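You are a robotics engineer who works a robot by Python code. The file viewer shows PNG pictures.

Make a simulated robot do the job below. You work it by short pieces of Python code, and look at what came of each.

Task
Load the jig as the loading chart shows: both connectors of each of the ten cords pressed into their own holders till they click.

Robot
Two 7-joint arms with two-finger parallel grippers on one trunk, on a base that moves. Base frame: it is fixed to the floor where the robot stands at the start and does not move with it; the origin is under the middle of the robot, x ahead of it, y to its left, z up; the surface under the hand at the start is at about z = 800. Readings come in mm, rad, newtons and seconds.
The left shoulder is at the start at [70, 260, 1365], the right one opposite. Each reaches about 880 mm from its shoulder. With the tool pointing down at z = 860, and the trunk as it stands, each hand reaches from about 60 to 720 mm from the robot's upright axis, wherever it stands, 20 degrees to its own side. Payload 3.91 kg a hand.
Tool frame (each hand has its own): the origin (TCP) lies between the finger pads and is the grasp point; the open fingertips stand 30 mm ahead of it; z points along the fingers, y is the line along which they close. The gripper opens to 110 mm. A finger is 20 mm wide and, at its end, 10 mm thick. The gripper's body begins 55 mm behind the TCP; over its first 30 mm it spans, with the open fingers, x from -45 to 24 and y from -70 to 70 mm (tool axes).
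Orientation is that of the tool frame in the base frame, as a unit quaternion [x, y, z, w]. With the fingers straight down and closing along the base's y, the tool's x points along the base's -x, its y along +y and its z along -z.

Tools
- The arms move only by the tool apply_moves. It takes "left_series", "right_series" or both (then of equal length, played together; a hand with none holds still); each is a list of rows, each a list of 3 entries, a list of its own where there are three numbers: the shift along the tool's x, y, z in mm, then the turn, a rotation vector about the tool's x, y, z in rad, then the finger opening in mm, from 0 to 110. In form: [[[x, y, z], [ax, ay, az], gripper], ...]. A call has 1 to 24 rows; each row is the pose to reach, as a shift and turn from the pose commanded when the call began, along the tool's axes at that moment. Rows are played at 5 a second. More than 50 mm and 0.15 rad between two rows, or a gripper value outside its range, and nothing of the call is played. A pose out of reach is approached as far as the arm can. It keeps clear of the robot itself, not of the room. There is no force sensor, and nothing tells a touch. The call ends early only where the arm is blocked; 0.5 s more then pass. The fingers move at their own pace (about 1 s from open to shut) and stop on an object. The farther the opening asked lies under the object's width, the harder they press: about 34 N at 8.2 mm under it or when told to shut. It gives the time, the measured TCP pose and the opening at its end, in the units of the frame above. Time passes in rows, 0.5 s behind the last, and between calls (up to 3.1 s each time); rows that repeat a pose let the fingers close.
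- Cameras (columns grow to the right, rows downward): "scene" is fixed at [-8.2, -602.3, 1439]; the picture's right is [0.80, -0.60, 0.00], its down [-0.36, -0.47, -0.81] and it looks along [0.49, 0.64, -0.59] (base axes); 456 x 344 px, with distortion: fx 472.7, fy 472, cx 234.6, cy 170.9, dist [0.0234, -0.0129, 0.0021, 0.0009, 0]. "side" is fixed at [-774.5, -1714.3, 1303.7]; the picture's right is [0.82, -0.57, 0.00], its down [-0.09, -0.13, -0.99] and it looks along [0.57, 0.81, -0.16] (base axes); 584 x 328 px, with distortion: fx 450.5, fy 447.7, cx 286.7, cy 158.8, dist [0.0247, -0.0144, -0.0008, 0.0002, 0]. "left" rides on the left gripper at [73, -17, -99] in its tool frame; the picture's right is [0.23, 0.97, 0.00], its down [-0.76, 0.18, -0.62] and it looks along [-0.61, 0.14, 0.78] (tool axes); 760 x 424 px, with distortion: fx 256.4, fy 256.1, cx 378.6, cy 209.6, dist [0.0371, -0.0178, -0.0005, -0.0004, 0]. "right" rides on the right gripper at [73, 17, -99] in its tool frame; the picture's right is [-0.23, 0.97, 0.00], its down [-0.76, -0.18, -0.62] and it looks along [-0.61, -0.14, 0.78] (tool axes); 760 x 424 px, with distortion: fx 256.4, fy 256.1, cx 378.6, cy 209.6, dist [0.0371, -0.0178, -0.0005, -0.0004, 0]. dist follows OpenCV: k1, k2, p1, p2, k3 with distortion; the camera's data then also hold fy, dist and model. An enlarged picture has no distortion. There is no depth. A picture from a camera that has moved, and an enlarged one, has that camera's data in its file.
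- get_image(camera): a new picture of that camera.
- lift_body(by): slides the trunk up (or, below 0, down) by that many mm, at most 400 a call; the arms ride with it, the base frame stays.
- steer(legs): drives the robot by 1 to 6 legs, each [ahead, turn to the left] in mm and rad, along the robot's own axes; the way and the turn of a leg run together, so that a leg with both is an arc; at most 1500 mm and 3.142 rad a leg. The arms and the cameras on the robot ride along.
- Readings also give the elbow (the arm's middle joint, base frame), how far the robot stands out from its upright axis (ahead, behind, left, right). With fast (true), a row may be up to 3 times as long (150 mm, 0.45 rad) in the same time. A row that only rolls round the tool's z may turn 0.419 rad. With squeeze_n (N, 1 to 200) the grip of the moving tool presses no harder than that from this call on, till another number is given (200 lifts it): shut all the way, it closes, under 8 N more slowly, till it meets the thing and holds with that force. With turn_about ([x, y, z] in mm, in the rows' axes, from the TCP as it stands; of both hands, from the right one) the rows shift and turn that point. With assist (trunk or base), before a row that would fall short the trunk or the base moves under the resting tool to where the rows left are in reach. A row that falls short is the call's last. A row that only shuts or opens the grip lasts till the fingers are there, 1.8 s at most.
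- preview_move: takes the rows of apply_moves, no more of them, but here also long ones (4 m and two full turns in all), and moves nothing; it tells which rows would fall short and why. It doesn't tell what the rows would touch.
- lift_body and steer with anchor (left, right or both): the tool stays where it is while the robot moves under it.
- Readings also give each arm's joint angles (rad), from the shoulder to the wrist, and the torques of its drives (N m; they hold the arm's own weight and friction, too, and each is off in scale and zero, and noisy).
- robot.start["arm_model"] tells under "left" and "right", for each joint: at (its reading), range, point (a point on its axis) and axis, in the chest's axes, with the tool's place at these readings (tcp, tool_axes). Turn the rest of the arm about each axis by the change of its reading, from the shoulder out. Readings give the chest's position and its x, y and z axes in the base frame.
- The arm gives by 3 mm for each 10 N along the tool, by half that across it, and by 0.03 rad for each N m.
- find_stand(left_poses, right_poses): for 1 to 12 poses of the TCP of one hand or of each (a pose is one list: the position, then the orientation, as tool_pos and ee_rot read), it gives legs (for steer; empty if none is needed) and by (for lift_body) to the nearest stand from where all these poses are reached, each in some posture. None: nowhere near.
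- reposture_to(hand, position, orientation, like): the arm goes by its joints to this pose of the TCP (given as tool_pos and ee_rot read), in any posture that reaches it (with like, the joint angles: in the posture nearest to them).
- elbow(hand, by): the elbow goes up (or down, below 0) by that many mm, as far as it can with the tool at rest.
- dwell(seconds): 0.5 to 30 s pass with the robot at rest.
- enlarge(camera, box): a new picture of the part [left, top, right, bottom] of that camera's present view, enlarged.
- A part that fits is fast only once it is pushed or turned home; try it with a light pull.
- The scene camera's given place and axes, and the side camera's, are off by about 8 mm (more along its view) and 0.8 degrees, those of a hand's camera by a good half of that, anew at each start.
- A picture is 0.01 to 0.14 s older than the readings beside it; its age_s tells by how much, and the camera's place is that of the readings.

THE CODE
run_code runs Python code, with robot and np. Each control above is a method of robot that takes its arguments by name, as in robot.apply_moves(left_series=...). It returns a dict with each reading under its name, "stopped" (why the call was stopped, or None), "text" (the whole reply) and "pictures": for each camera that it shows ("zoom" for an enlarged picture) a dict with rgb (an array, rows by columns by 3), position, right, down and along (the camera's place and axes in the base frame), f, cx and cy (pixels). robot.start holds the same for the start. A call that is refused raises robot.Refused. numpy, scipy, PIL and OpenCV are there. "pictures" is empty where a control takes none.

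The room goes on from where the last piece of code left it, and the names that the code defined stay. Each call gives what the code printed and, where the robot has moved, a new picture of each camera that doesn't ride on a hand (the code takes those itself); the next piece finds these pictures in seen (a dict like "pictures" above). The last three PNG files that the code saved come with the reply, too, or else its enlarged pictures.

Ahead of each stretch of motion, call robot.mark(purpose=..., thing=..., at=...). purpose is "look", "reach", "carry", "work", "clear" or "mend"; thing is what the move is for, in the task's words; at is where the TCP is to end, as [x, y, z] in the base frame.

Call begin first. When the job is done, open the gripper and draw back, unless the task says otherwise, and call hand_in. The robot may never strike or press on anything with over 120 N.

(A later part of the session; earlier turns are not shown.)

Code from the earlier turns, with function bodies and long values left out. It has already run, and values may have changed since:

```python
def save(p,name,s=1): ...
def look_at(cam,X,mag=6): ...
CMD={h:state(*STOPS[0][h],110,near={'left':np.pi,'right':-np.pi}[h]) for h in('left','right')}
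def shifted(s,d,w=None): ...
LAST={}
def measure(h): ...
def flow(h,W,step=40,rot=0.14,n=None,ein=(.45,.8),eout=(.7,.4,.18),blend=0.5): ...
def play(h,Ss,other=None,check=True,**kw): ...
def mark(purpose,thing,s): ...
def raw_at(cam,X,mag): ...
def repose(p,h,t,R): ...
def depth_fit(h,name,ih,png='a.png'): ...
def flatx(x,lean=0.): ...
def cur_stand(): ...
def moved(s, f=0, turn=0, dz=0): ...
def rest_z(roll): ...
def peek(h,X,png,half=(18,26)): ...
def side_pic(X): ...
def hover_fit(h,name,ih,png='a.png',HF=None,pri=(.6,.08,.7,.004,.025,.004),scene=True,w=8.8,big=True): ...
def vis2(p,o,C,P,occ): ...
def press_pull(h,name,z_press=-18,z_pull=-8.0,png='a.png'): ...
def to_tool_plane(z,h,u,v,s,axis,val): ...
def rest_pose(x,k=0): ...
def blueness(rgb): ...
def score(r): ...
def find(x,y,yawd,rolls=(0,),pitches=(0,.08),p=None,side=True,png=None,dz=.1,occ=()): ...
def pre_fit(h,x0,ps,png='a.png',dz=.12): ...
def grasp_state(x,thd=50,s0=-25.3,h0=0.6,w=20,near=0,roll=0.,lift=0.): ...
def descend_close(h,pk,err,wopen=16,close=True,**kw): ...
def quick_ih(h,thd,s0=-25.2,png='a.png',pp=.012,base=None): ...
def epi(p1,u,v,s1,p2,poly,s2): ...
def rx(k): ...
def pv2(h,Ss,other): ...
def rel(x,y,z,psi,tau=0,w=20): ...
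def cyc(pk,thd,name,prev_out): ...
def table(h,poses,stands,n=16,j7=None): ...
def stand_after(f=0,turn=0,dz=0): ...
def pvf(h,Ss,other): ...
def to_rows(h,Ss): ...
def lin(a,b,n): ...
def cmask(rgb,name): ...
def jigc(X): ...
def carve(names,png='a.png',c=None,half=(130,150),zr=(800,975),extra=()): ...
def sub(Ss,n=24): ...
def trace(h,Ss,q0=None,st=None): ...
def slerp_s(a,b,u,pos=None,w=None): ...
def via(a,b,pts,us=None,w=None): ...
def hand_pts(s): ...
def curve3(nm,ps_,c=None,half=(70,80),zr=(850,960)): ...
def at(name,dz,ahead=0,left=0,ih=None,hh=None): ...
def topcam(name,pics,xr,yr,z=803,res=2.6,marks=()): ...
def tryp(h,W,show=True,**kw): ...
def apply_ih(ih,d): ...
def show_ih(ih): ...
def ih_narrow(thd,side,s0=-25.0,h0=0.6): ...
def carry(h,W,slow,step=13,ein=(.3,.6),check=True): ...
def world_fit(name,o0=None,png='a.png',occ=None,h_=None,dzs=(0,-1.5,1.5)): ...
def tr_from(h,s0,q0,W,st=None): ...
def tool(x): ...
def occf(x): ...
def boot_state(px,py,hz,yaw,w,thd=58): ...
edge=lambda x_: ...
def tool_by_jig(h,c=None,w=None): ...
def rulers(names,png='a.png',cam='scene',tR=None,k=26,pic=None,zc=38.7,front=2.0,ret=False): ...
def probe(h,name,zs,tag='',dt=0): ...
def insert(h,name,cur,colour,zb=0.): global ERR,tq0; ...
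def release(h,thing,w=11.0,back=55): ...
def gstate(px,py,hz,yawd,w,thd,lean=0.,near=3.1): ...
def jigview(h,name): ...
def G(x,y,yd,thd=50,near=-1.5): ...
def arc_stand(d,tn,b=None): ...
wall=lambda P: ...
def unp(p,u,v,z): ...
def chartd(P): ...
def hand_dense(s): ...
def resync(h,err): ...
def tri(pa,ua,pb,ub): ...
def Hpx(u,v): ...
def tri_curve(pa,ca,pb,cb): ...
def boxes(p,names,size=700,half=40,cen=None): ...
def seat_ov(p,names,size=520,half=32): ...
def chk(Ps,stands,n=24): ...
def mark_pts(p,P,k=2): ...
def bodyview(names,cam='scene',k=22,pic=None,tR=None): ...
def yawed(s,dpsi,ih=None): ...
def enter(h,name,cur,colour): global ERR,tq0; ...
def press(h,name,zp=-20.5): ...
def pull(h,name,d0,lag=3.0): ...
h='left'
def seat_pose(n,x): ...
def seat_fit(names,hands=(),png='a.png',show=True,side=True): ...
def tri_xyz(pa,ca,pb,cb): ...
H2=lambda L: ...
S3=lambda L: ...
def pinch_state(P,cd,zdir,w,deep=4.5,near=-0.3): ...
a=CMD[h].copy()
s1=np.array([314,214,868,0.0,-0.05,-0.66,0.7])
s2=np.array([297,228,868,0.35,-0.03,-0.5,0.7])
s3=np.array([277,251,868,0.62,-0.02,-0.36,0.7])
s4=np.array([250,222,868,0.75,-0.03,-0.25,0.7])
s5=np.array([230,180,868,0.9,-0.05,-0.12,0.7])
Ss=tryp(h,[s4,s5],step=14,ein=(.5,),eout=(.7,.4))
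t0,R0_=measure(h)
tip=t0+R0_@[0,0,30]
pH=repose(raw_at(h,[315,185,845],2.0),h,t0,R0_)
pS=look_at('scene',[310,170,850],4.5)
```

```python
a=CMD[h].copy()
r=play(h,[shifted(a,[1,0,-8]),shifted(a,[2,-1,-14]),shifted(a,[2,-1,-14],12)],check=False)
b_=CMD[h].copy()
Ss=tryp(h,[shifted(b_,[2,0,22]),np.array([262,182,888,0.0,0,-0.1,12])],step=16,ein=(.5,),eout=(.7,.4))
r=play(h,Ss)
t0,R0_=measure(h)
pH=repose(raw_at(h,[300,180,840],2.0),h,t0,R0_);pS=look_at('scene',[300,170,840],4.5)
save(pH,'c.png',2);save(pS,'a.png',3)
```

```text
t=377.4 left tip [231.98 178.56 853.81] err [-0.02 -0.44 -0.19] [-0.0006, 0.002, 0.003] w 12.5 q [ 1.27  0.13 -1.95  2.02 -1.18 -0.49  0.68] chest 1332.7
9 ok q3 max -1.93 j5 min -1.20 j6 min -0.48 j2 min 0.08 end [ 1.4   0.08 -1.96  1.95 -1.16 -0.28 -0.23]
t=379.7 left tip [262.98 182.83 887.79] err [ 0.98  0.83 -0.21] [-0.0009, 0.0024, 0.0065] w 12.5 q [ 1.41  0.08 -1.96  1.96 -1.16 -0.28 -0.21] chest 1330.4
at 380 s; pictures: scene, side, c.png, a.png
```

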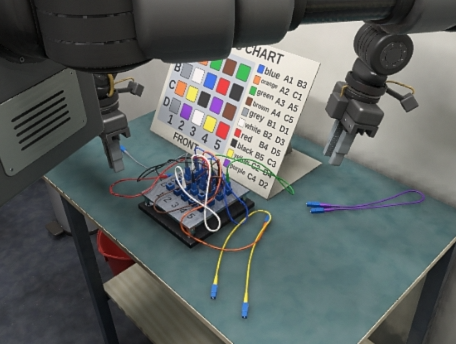

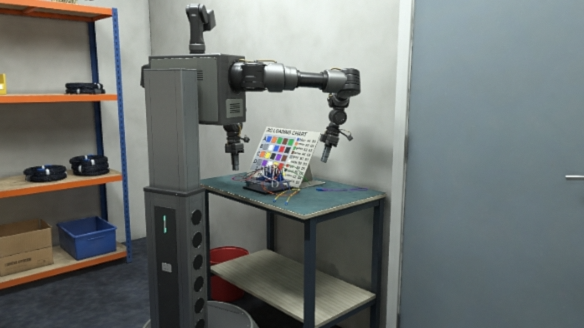

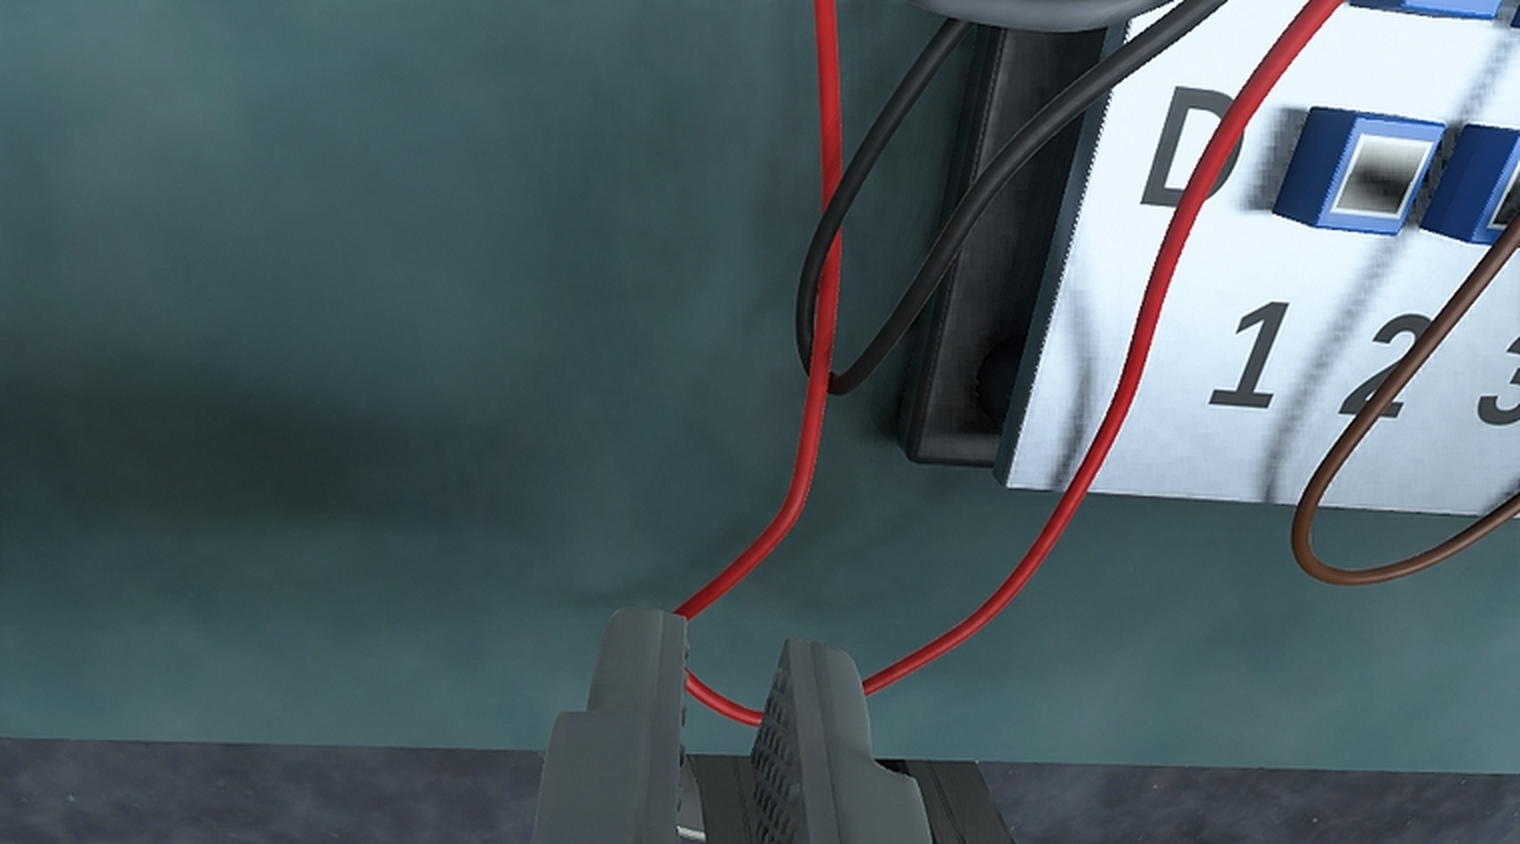

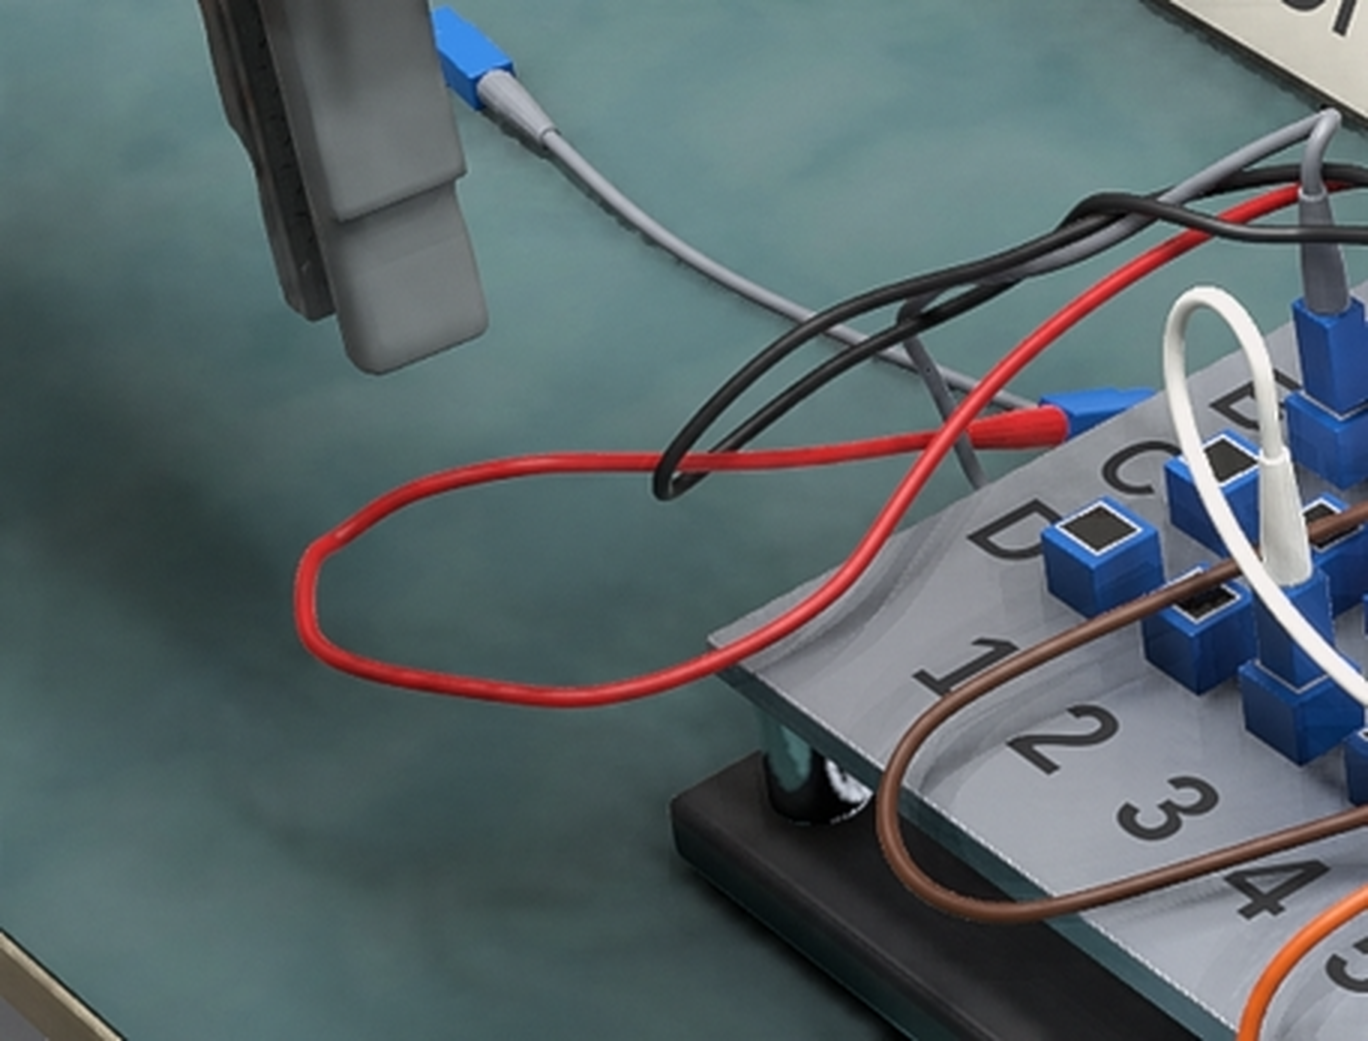

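```python
tl=tri_xyz(pH,H2([(700,598),(750,558),(790,515),(808,460),(820,385),(828,300),(832,200),(825,20)]),pS,S3([(310,590),(330,545),(400,498),(520,468),(640,461),(780,460),(900,445),(975,435)]));print(np.round(tl,1))
print(np.round(tri_xyz(pH,H2([(838,385),(870,345),(920,275),(1000,165)]),pS,S3([(672,492),(662,480),(690,420),(760,360),(850,305),(1000,255)])),1))
print(np.round(tri_xyz(pH,H2([(806,330),(820,240),(870,140),(950,25)]),pS,S3([(662,480),(672,492),(720,460),(800,400),(900,335),(1000,285)])),1))
fr=tri_xyz(pH,H2([(700,690),(750,718),(880,683),(1000,595),(1090,470),(1140,350),(1200,190),(1320,15)]),pS,S3([(330,545),(305,600),(320,650),(420,682),(580,697),(720,660),(850,570),(930,450),(1040,330),(1200,235)]));print(np.round(fr,1))
```

```text
[[260.4 182.7 855.5   0.3   2.1]
 [270.  176.6 858.1   0.    2.7]
 [278.3 172.4 858.8   0.4   3.2]
 [286.4 171.2 856.3   0.2   3.6]
 [296.4 171.4 852.    0.5   4.1]
 [306.8 172.5 846.7   0.3   4.5]
 [318.7 174.2 840.3   0.3   5. ]
 [338.5 179.4 830.6   0.7   5.9]]
[[296.7 168.6 851.4   0.    1.1]
 [305.  168.2 860.7   0.2   2.2]
 [315.6 166.1 866.8   0.2   3.1]
 [329.4 162.5 872.5   0.3   4. ]]
[[301.7 173.9 843.8   0.1   1.3]
 [314.1 175.6 845.8   0.3   2.4]
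 [327.4 173.6 851.6   0.1   3.2]
 [340.9 169.3 858.3   0.2   4.1]]
[[239.1 177.4 848.7   0.1   1. ]
 [236.3 167.4 851.4   0.    1.5]
 [246.7 144.3 849.1   0.7   3.2]
 [267.  128.3 848.3   0.5   4.3]
 [292.1 123.8 851.4   0.2   5.4]
 [311.4 127.2 856.6   0.4   6.3]
 [331.9 133.8 866.1   0.9   7.3]
 [350.  134.2 875.8   0.8   8.1]]
at 380 s; pictures: none, as the robot has not moved
```

```python
P2=np.array([277.5,173.0,858.6])
pn=pinch_state(P2,[0.97,-0.26,0],[0,0,-1],12,deep=5,near=0);print(np.round(pn,2))
mark('mend','red cord',pn)
r=play(h,flow(h,[shifted(pn,[0,0,14]),pn],step=14,ein=(.5,),eout=(.6,.3))+[shifted(pn,0,0.7)])
if 1.0<LAST['left_gripper_width']<3:
    Ss=tryp(h,[np.array([255,175,862,-0.15,0,0,.7]),np.array([232,190,866,0.25,0,0,.7])],step=14,ein=(.5,),eout=(.7,.4))
    r=play(h,Ss)
t0,R0_=measure(h)
save(raw_at(h,[300,180,845],2.0),'c.png',2);save(look_at('scene',[300,170,840],4.5),'a.png',3)
```

```text
[277.5  173.   853.6   -0.26   0.     0.    12.  ]
t=381.6 left tip [277.81 173.87 852.89] err [ 0.31  0.87 -0.71] [-0.0023, 0.0029, -0.0003] w 1.1 q [ 1.37 -0.04 -2.03  1.81 -1.17 -0.3  -0.48] chest 1330.4
6 ok q3 max -2.00 j5 min -1.26 j6 min -0.38 j2 min -0.04 end [ 1.35  0.03 -2.    2.   -1.26 -0.38  0.15]
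t=383.5 left tip [232.03 189.33 865.72] err [ 0.03 -0.67 -0.28] [-0.0009, 0.0059, 0.0029] w 1.1 q [ 1.38  0.02 -2.03  2.01 -1.23 -0.37  0.17] chest 1329.5
at 384 s; pictures: scene, side, c.png, a.png
```

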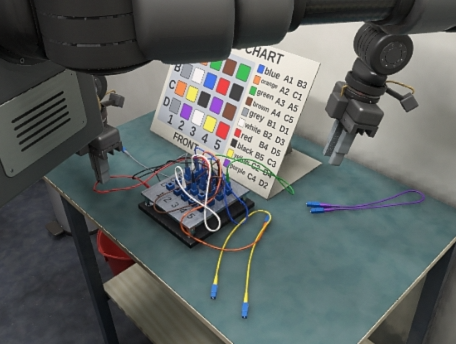

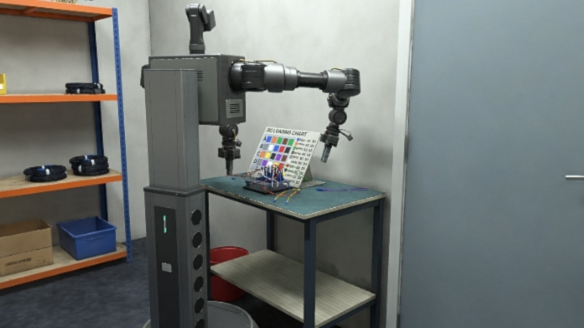

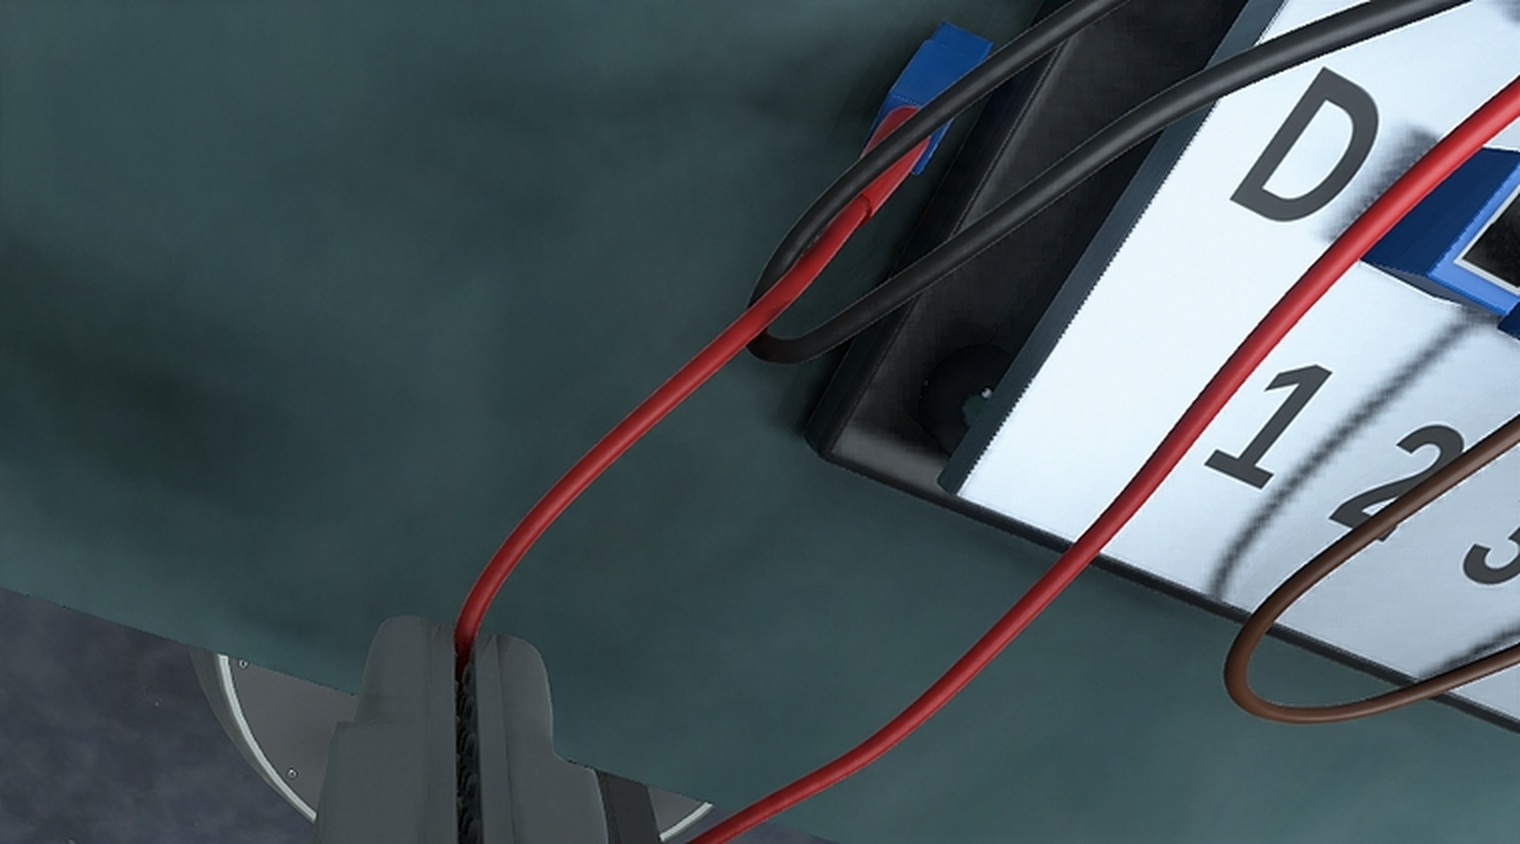

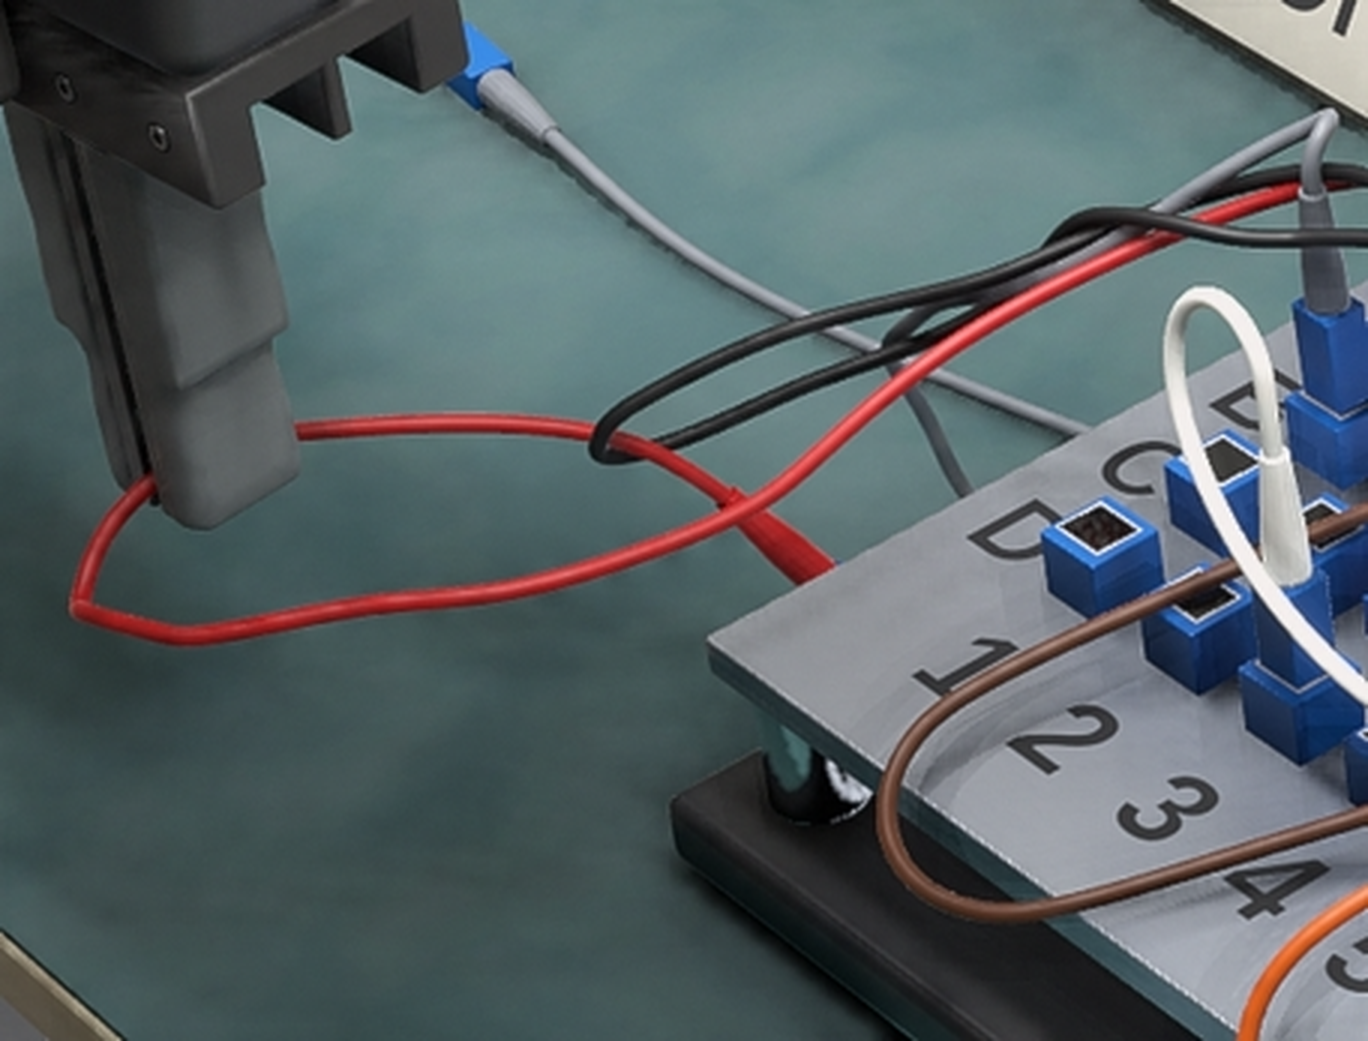

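```python
Ss=tryp(h,[np.array([236,196,925,0.2,-0.3,0,.7])],step=13,ein=(.5,),eout=(.7,.4))
r=play(h,Ss)
save(raw_at(h,[290,180,865],2.5),'c.png',2);save(look_at('scene',[300,170,870],4.5),'a.png',3)
```

```text
6 ok q3 max -1.92 j5 min -1.27 j6 min -0.31 j2 min 0.03 end [ 1.49  0.04 -1.92  1.87 -1.27  0.12 -0.05]
t=385.3 left tip [237.02 195.24 925.32] err [ 1.02 -0.76  0.32] [-0.0041, 0.0087, 0.0048] w 1.1 q [ 1.54  0.03 -1.99  1.89 -1.19  0.14 -0.02] chest 1328.3
at 385 s; pictures: scene, side, c.png, a.png
```

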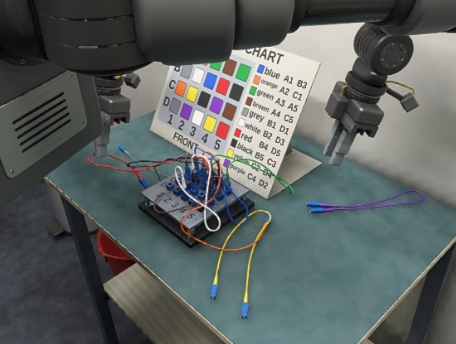

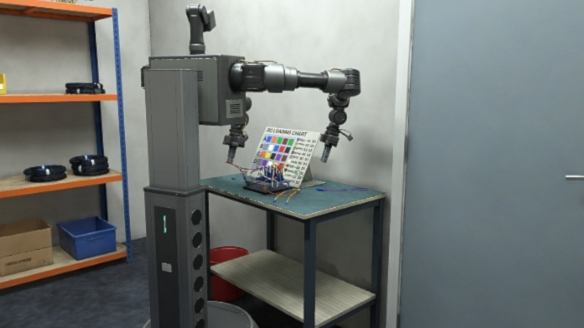

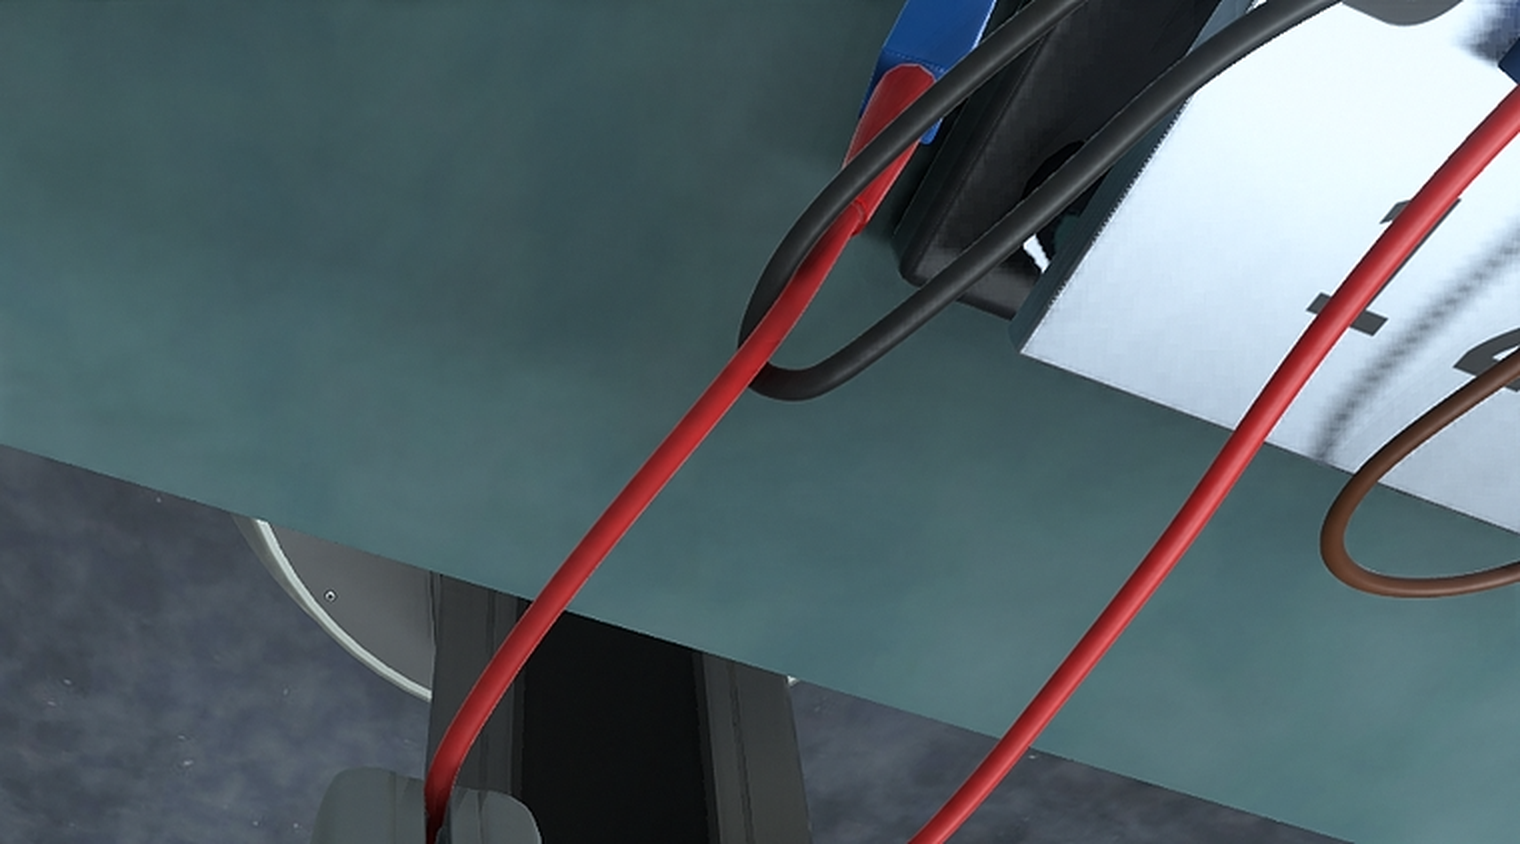

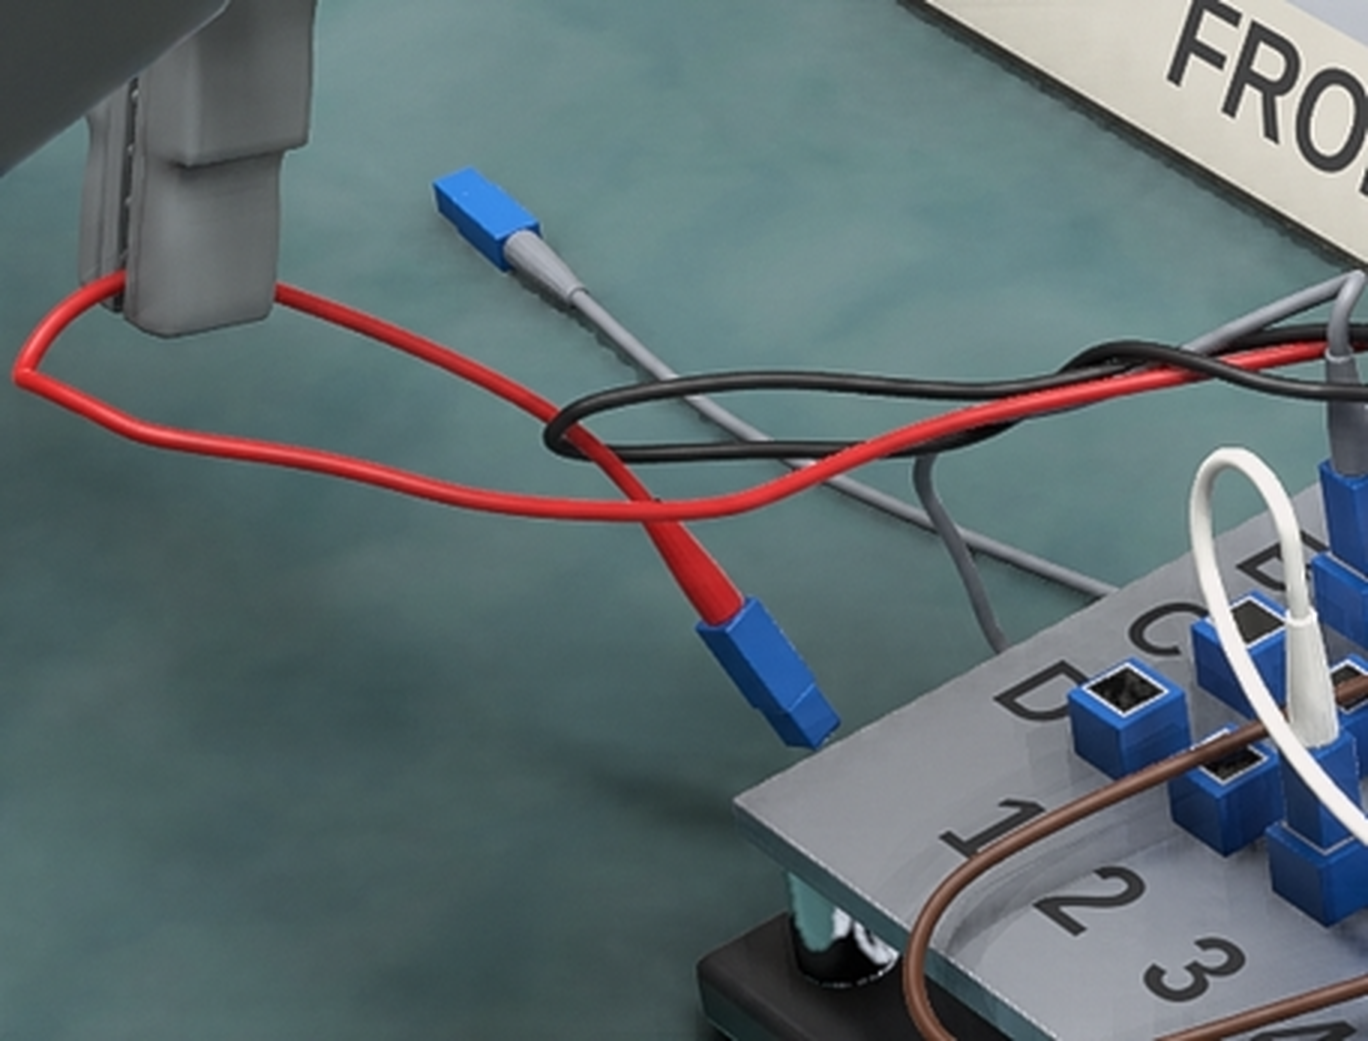

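```python
Ss=tryp(h,[np.array([226,238,905,0.25,0.0,0,.7])],step=12,ein=(.5,),eout=(.7,.4))
r=play(h,Ss)
save(raw_at(h,[280,205,880],2.5),'c.png',2);save(look_at('scene',[300,190,870],4.5),'a.png',3)
```

```text
6 ok q3 max -1.99 j5 min -1.18 j6 min -0.30 j2 min 0.04 end [ 1.52  0.14 -2.06  2.14 -1.17 -0.3   0.15]
t=386.9 left tip [226.07 237.13 905.71] err [ 0.07 -0.87  0.71] [0.0013, 0.0022, 0.0017] w 1.1 q [ 1.52  0.14 -2.05  2.15 -1.18 -0.31  0.17] chest 1328.3
at 388 s; pictures: scene, side, c.png, a.png
```

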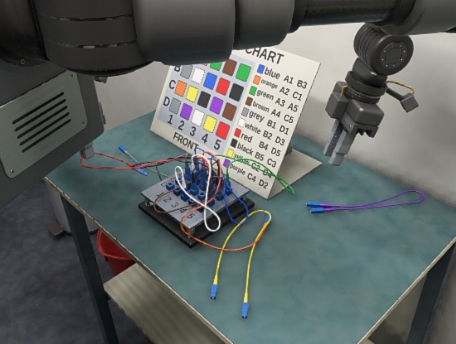

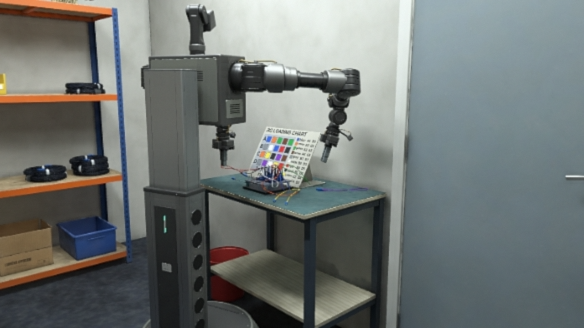

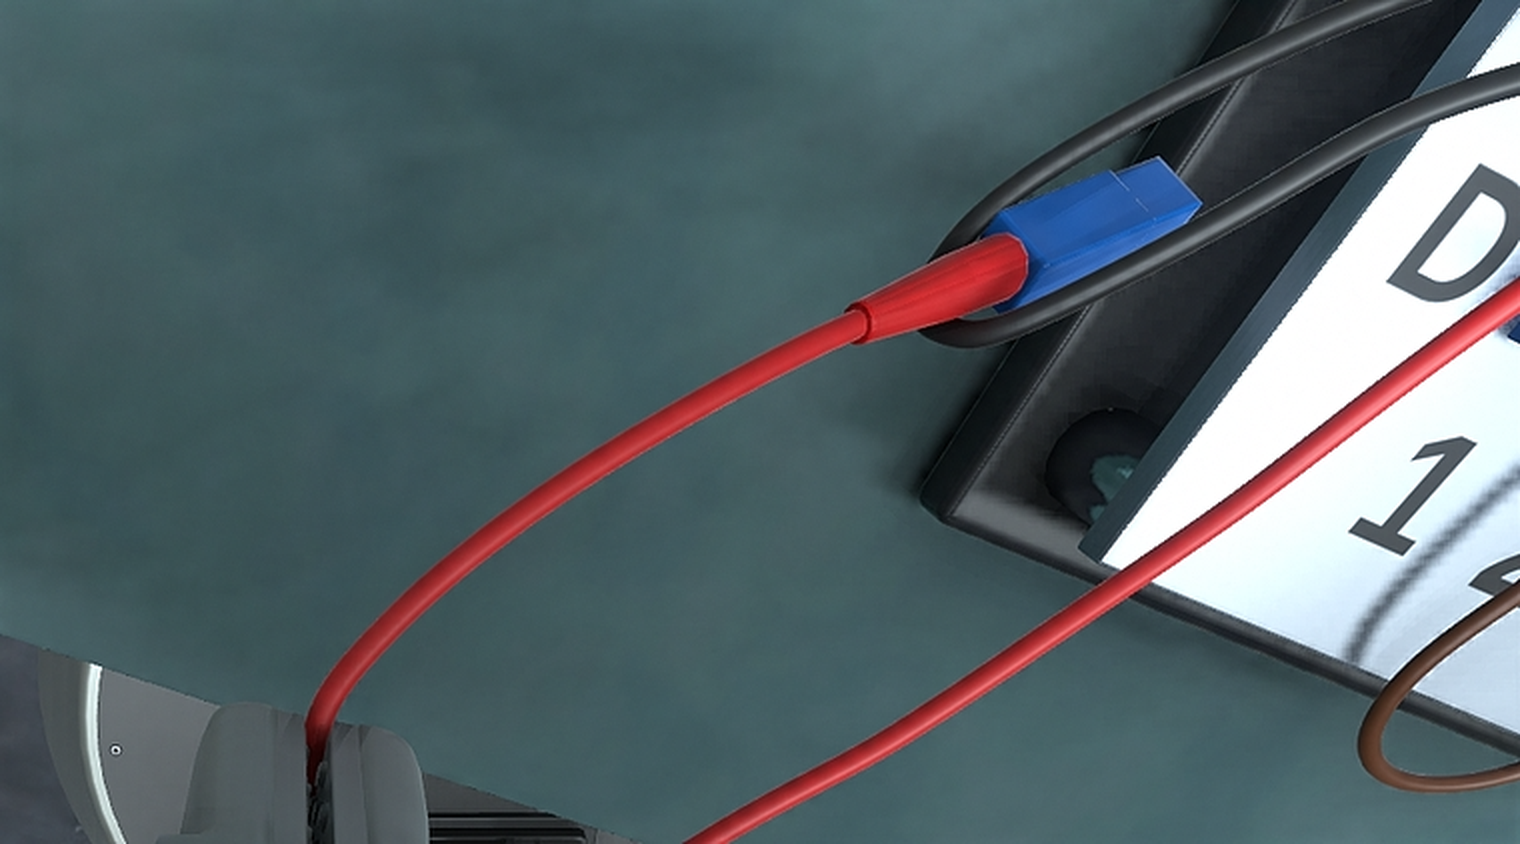

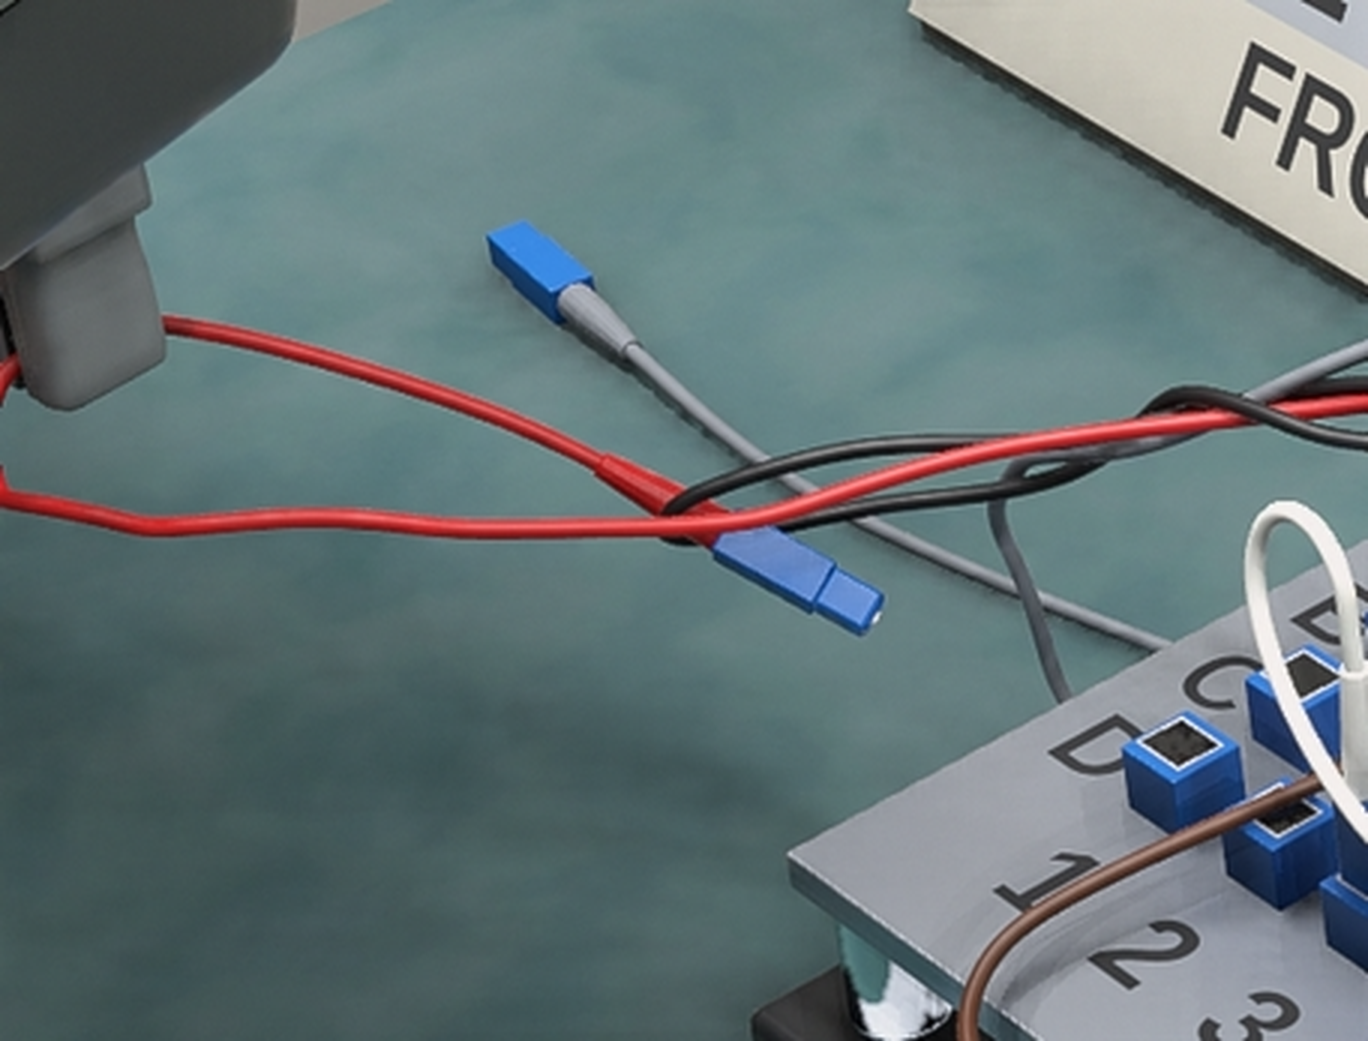

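```python
Ss=tryp(h,[np.array([226,258,900,0.35,0.33,0.1,.7])],step=10,ein=(.5,),eout=(.7,.4))
r=play(h,Ss)
save(raw_at(h,[280,215,885],2.5),'c.png',2);save(look_at('scene',[300,200,870],4.5),'a.png',3)
```

```text
4 ok q3 max -2.08 j5 min -1.41 j6 min -0.67 j2 min -0.09 end [ 1.5  -0.09 -2.24  2.29 -1.41 -0.67  0.74]
t=389.0 left tip [227.67 258.83 901.21] err [1.67 0.83 1.21] [-0.0024, 0.0038, 0.0035] w 1.1 q [ 1.56 -0.15 -2.32  2.29 -1.3  -0.67  0.76] chest 1330.1
at 389 s; pictures: scene, side, c.png, a.png
```

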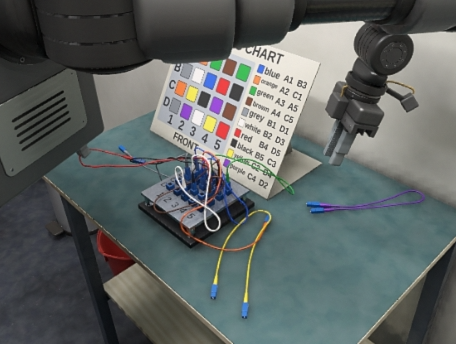

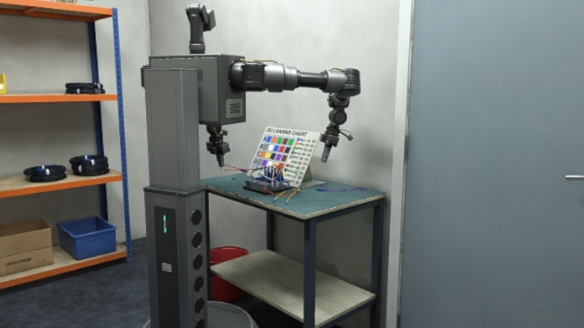

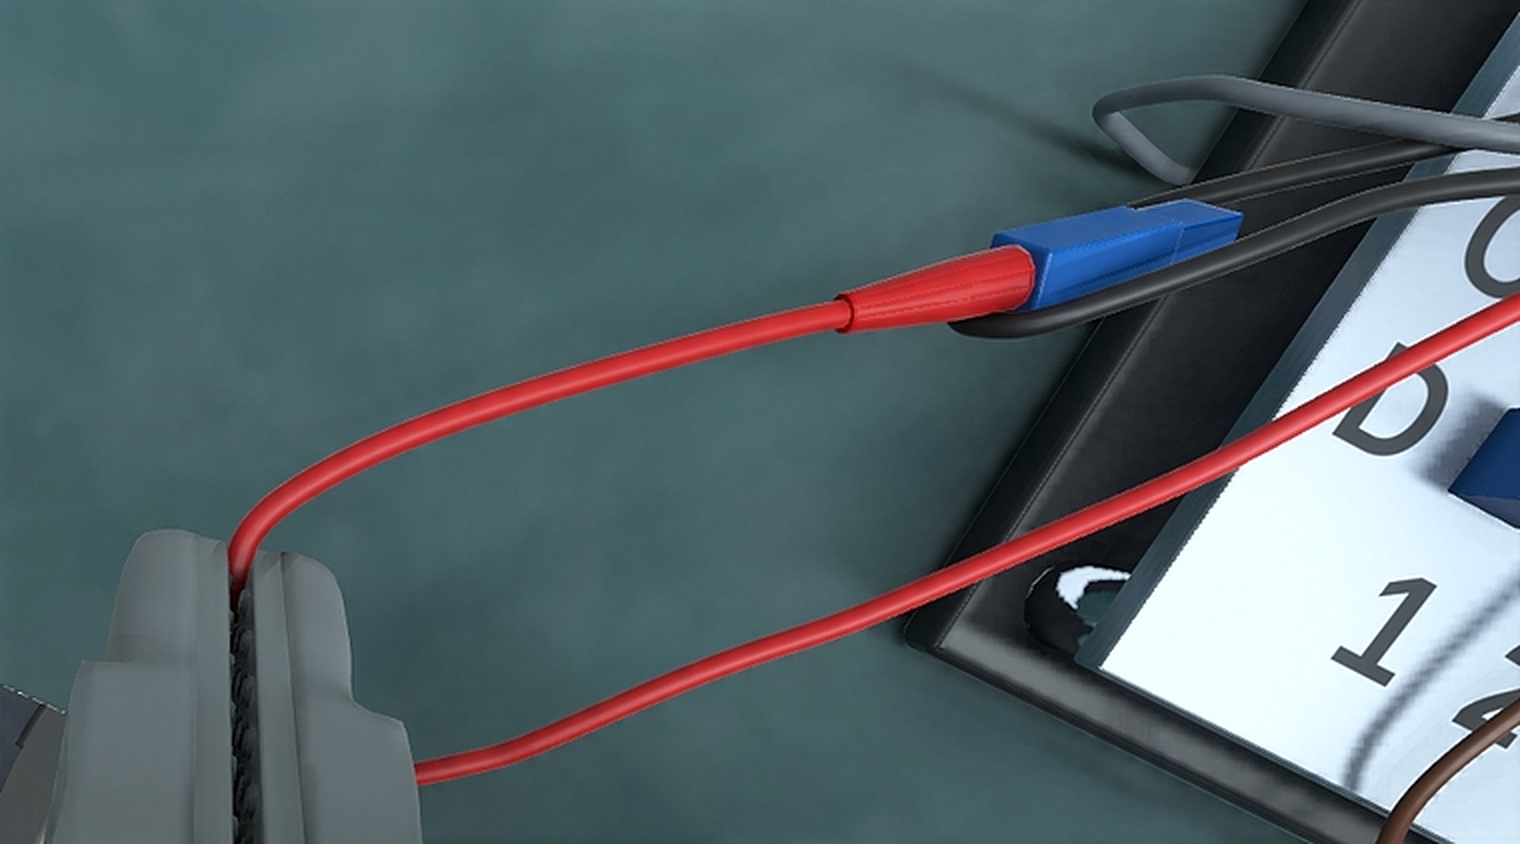

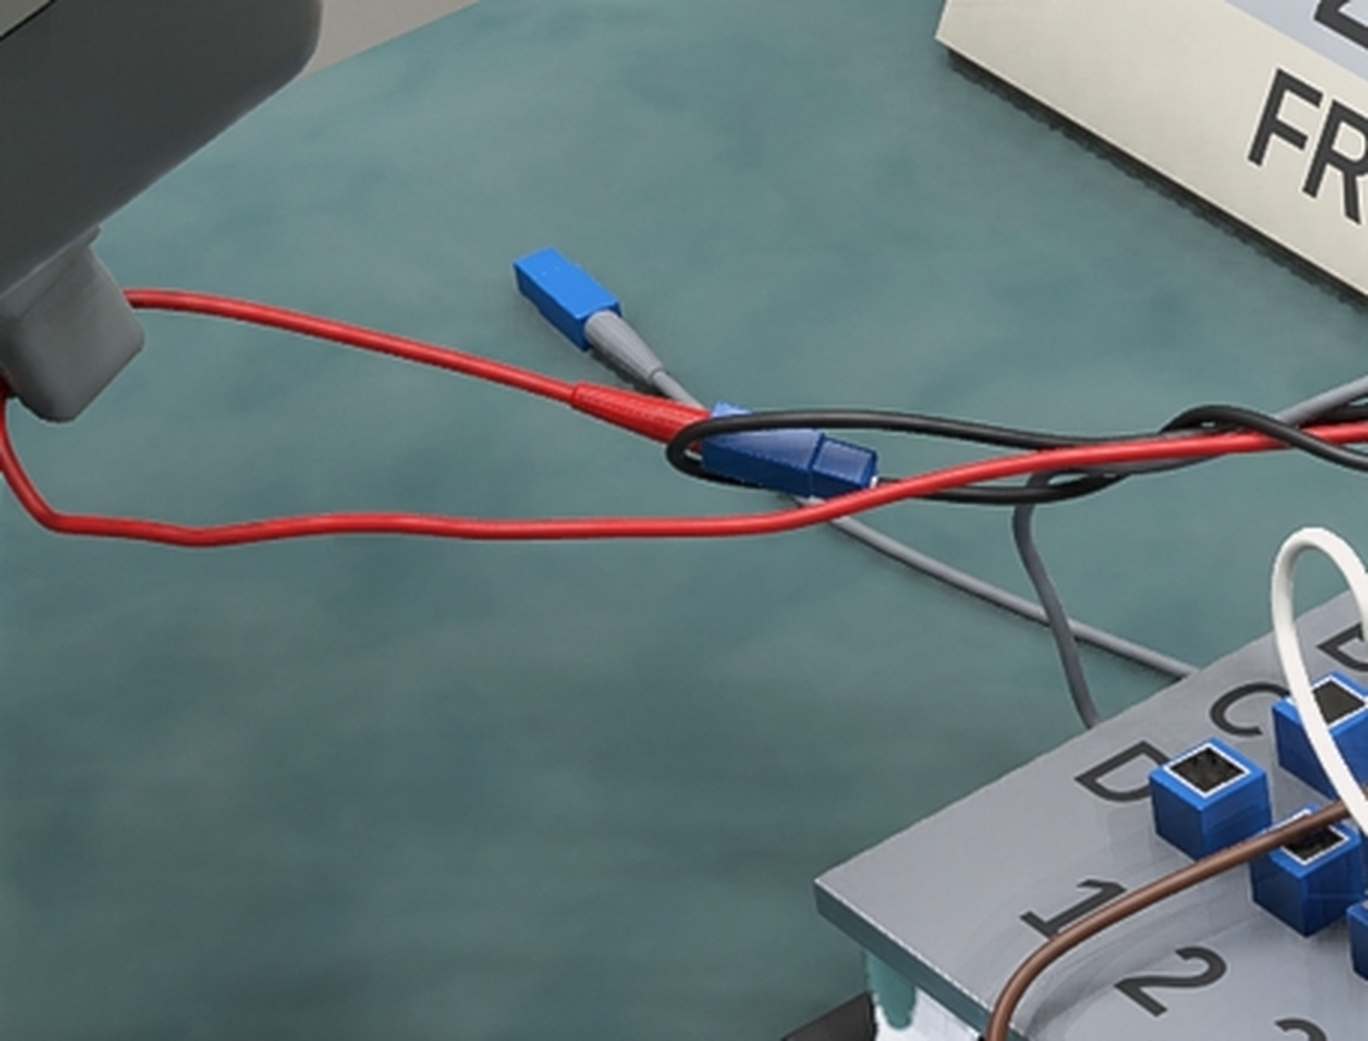

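```python
Ss=tryp(h,[np.array([236,268,903,1.0,0.2,0.15,.7])],step=10,ein=(.4,.7),eout=(.7,.4))
r=play(h,Ss)
save(raw_at(h,[310,250,885],2.0),'c.png',2);save(look_at('scene',[310,230,860],4),'a.png',3)
```

```text
7 ok q3 max -2.20 j5 min -1.30 j6 min -0.63 j2 min -0.14 end [ 1.59 -0.06 -2.2   2.06 -1.25 -0.24  1.03]
t=390.8 left tip [236.58 266.9  902.7 ] err [ 0.58 -1.1  -0.3 ] [-0.0031, 0.0042, 0.0003] w 1.1 q [ 1.58 -0.06 -2.19  2.06 -1.26 -0.25  1.03] chest 1330.0
at 391 s; pictures: scene, side, c.png, a.png
```

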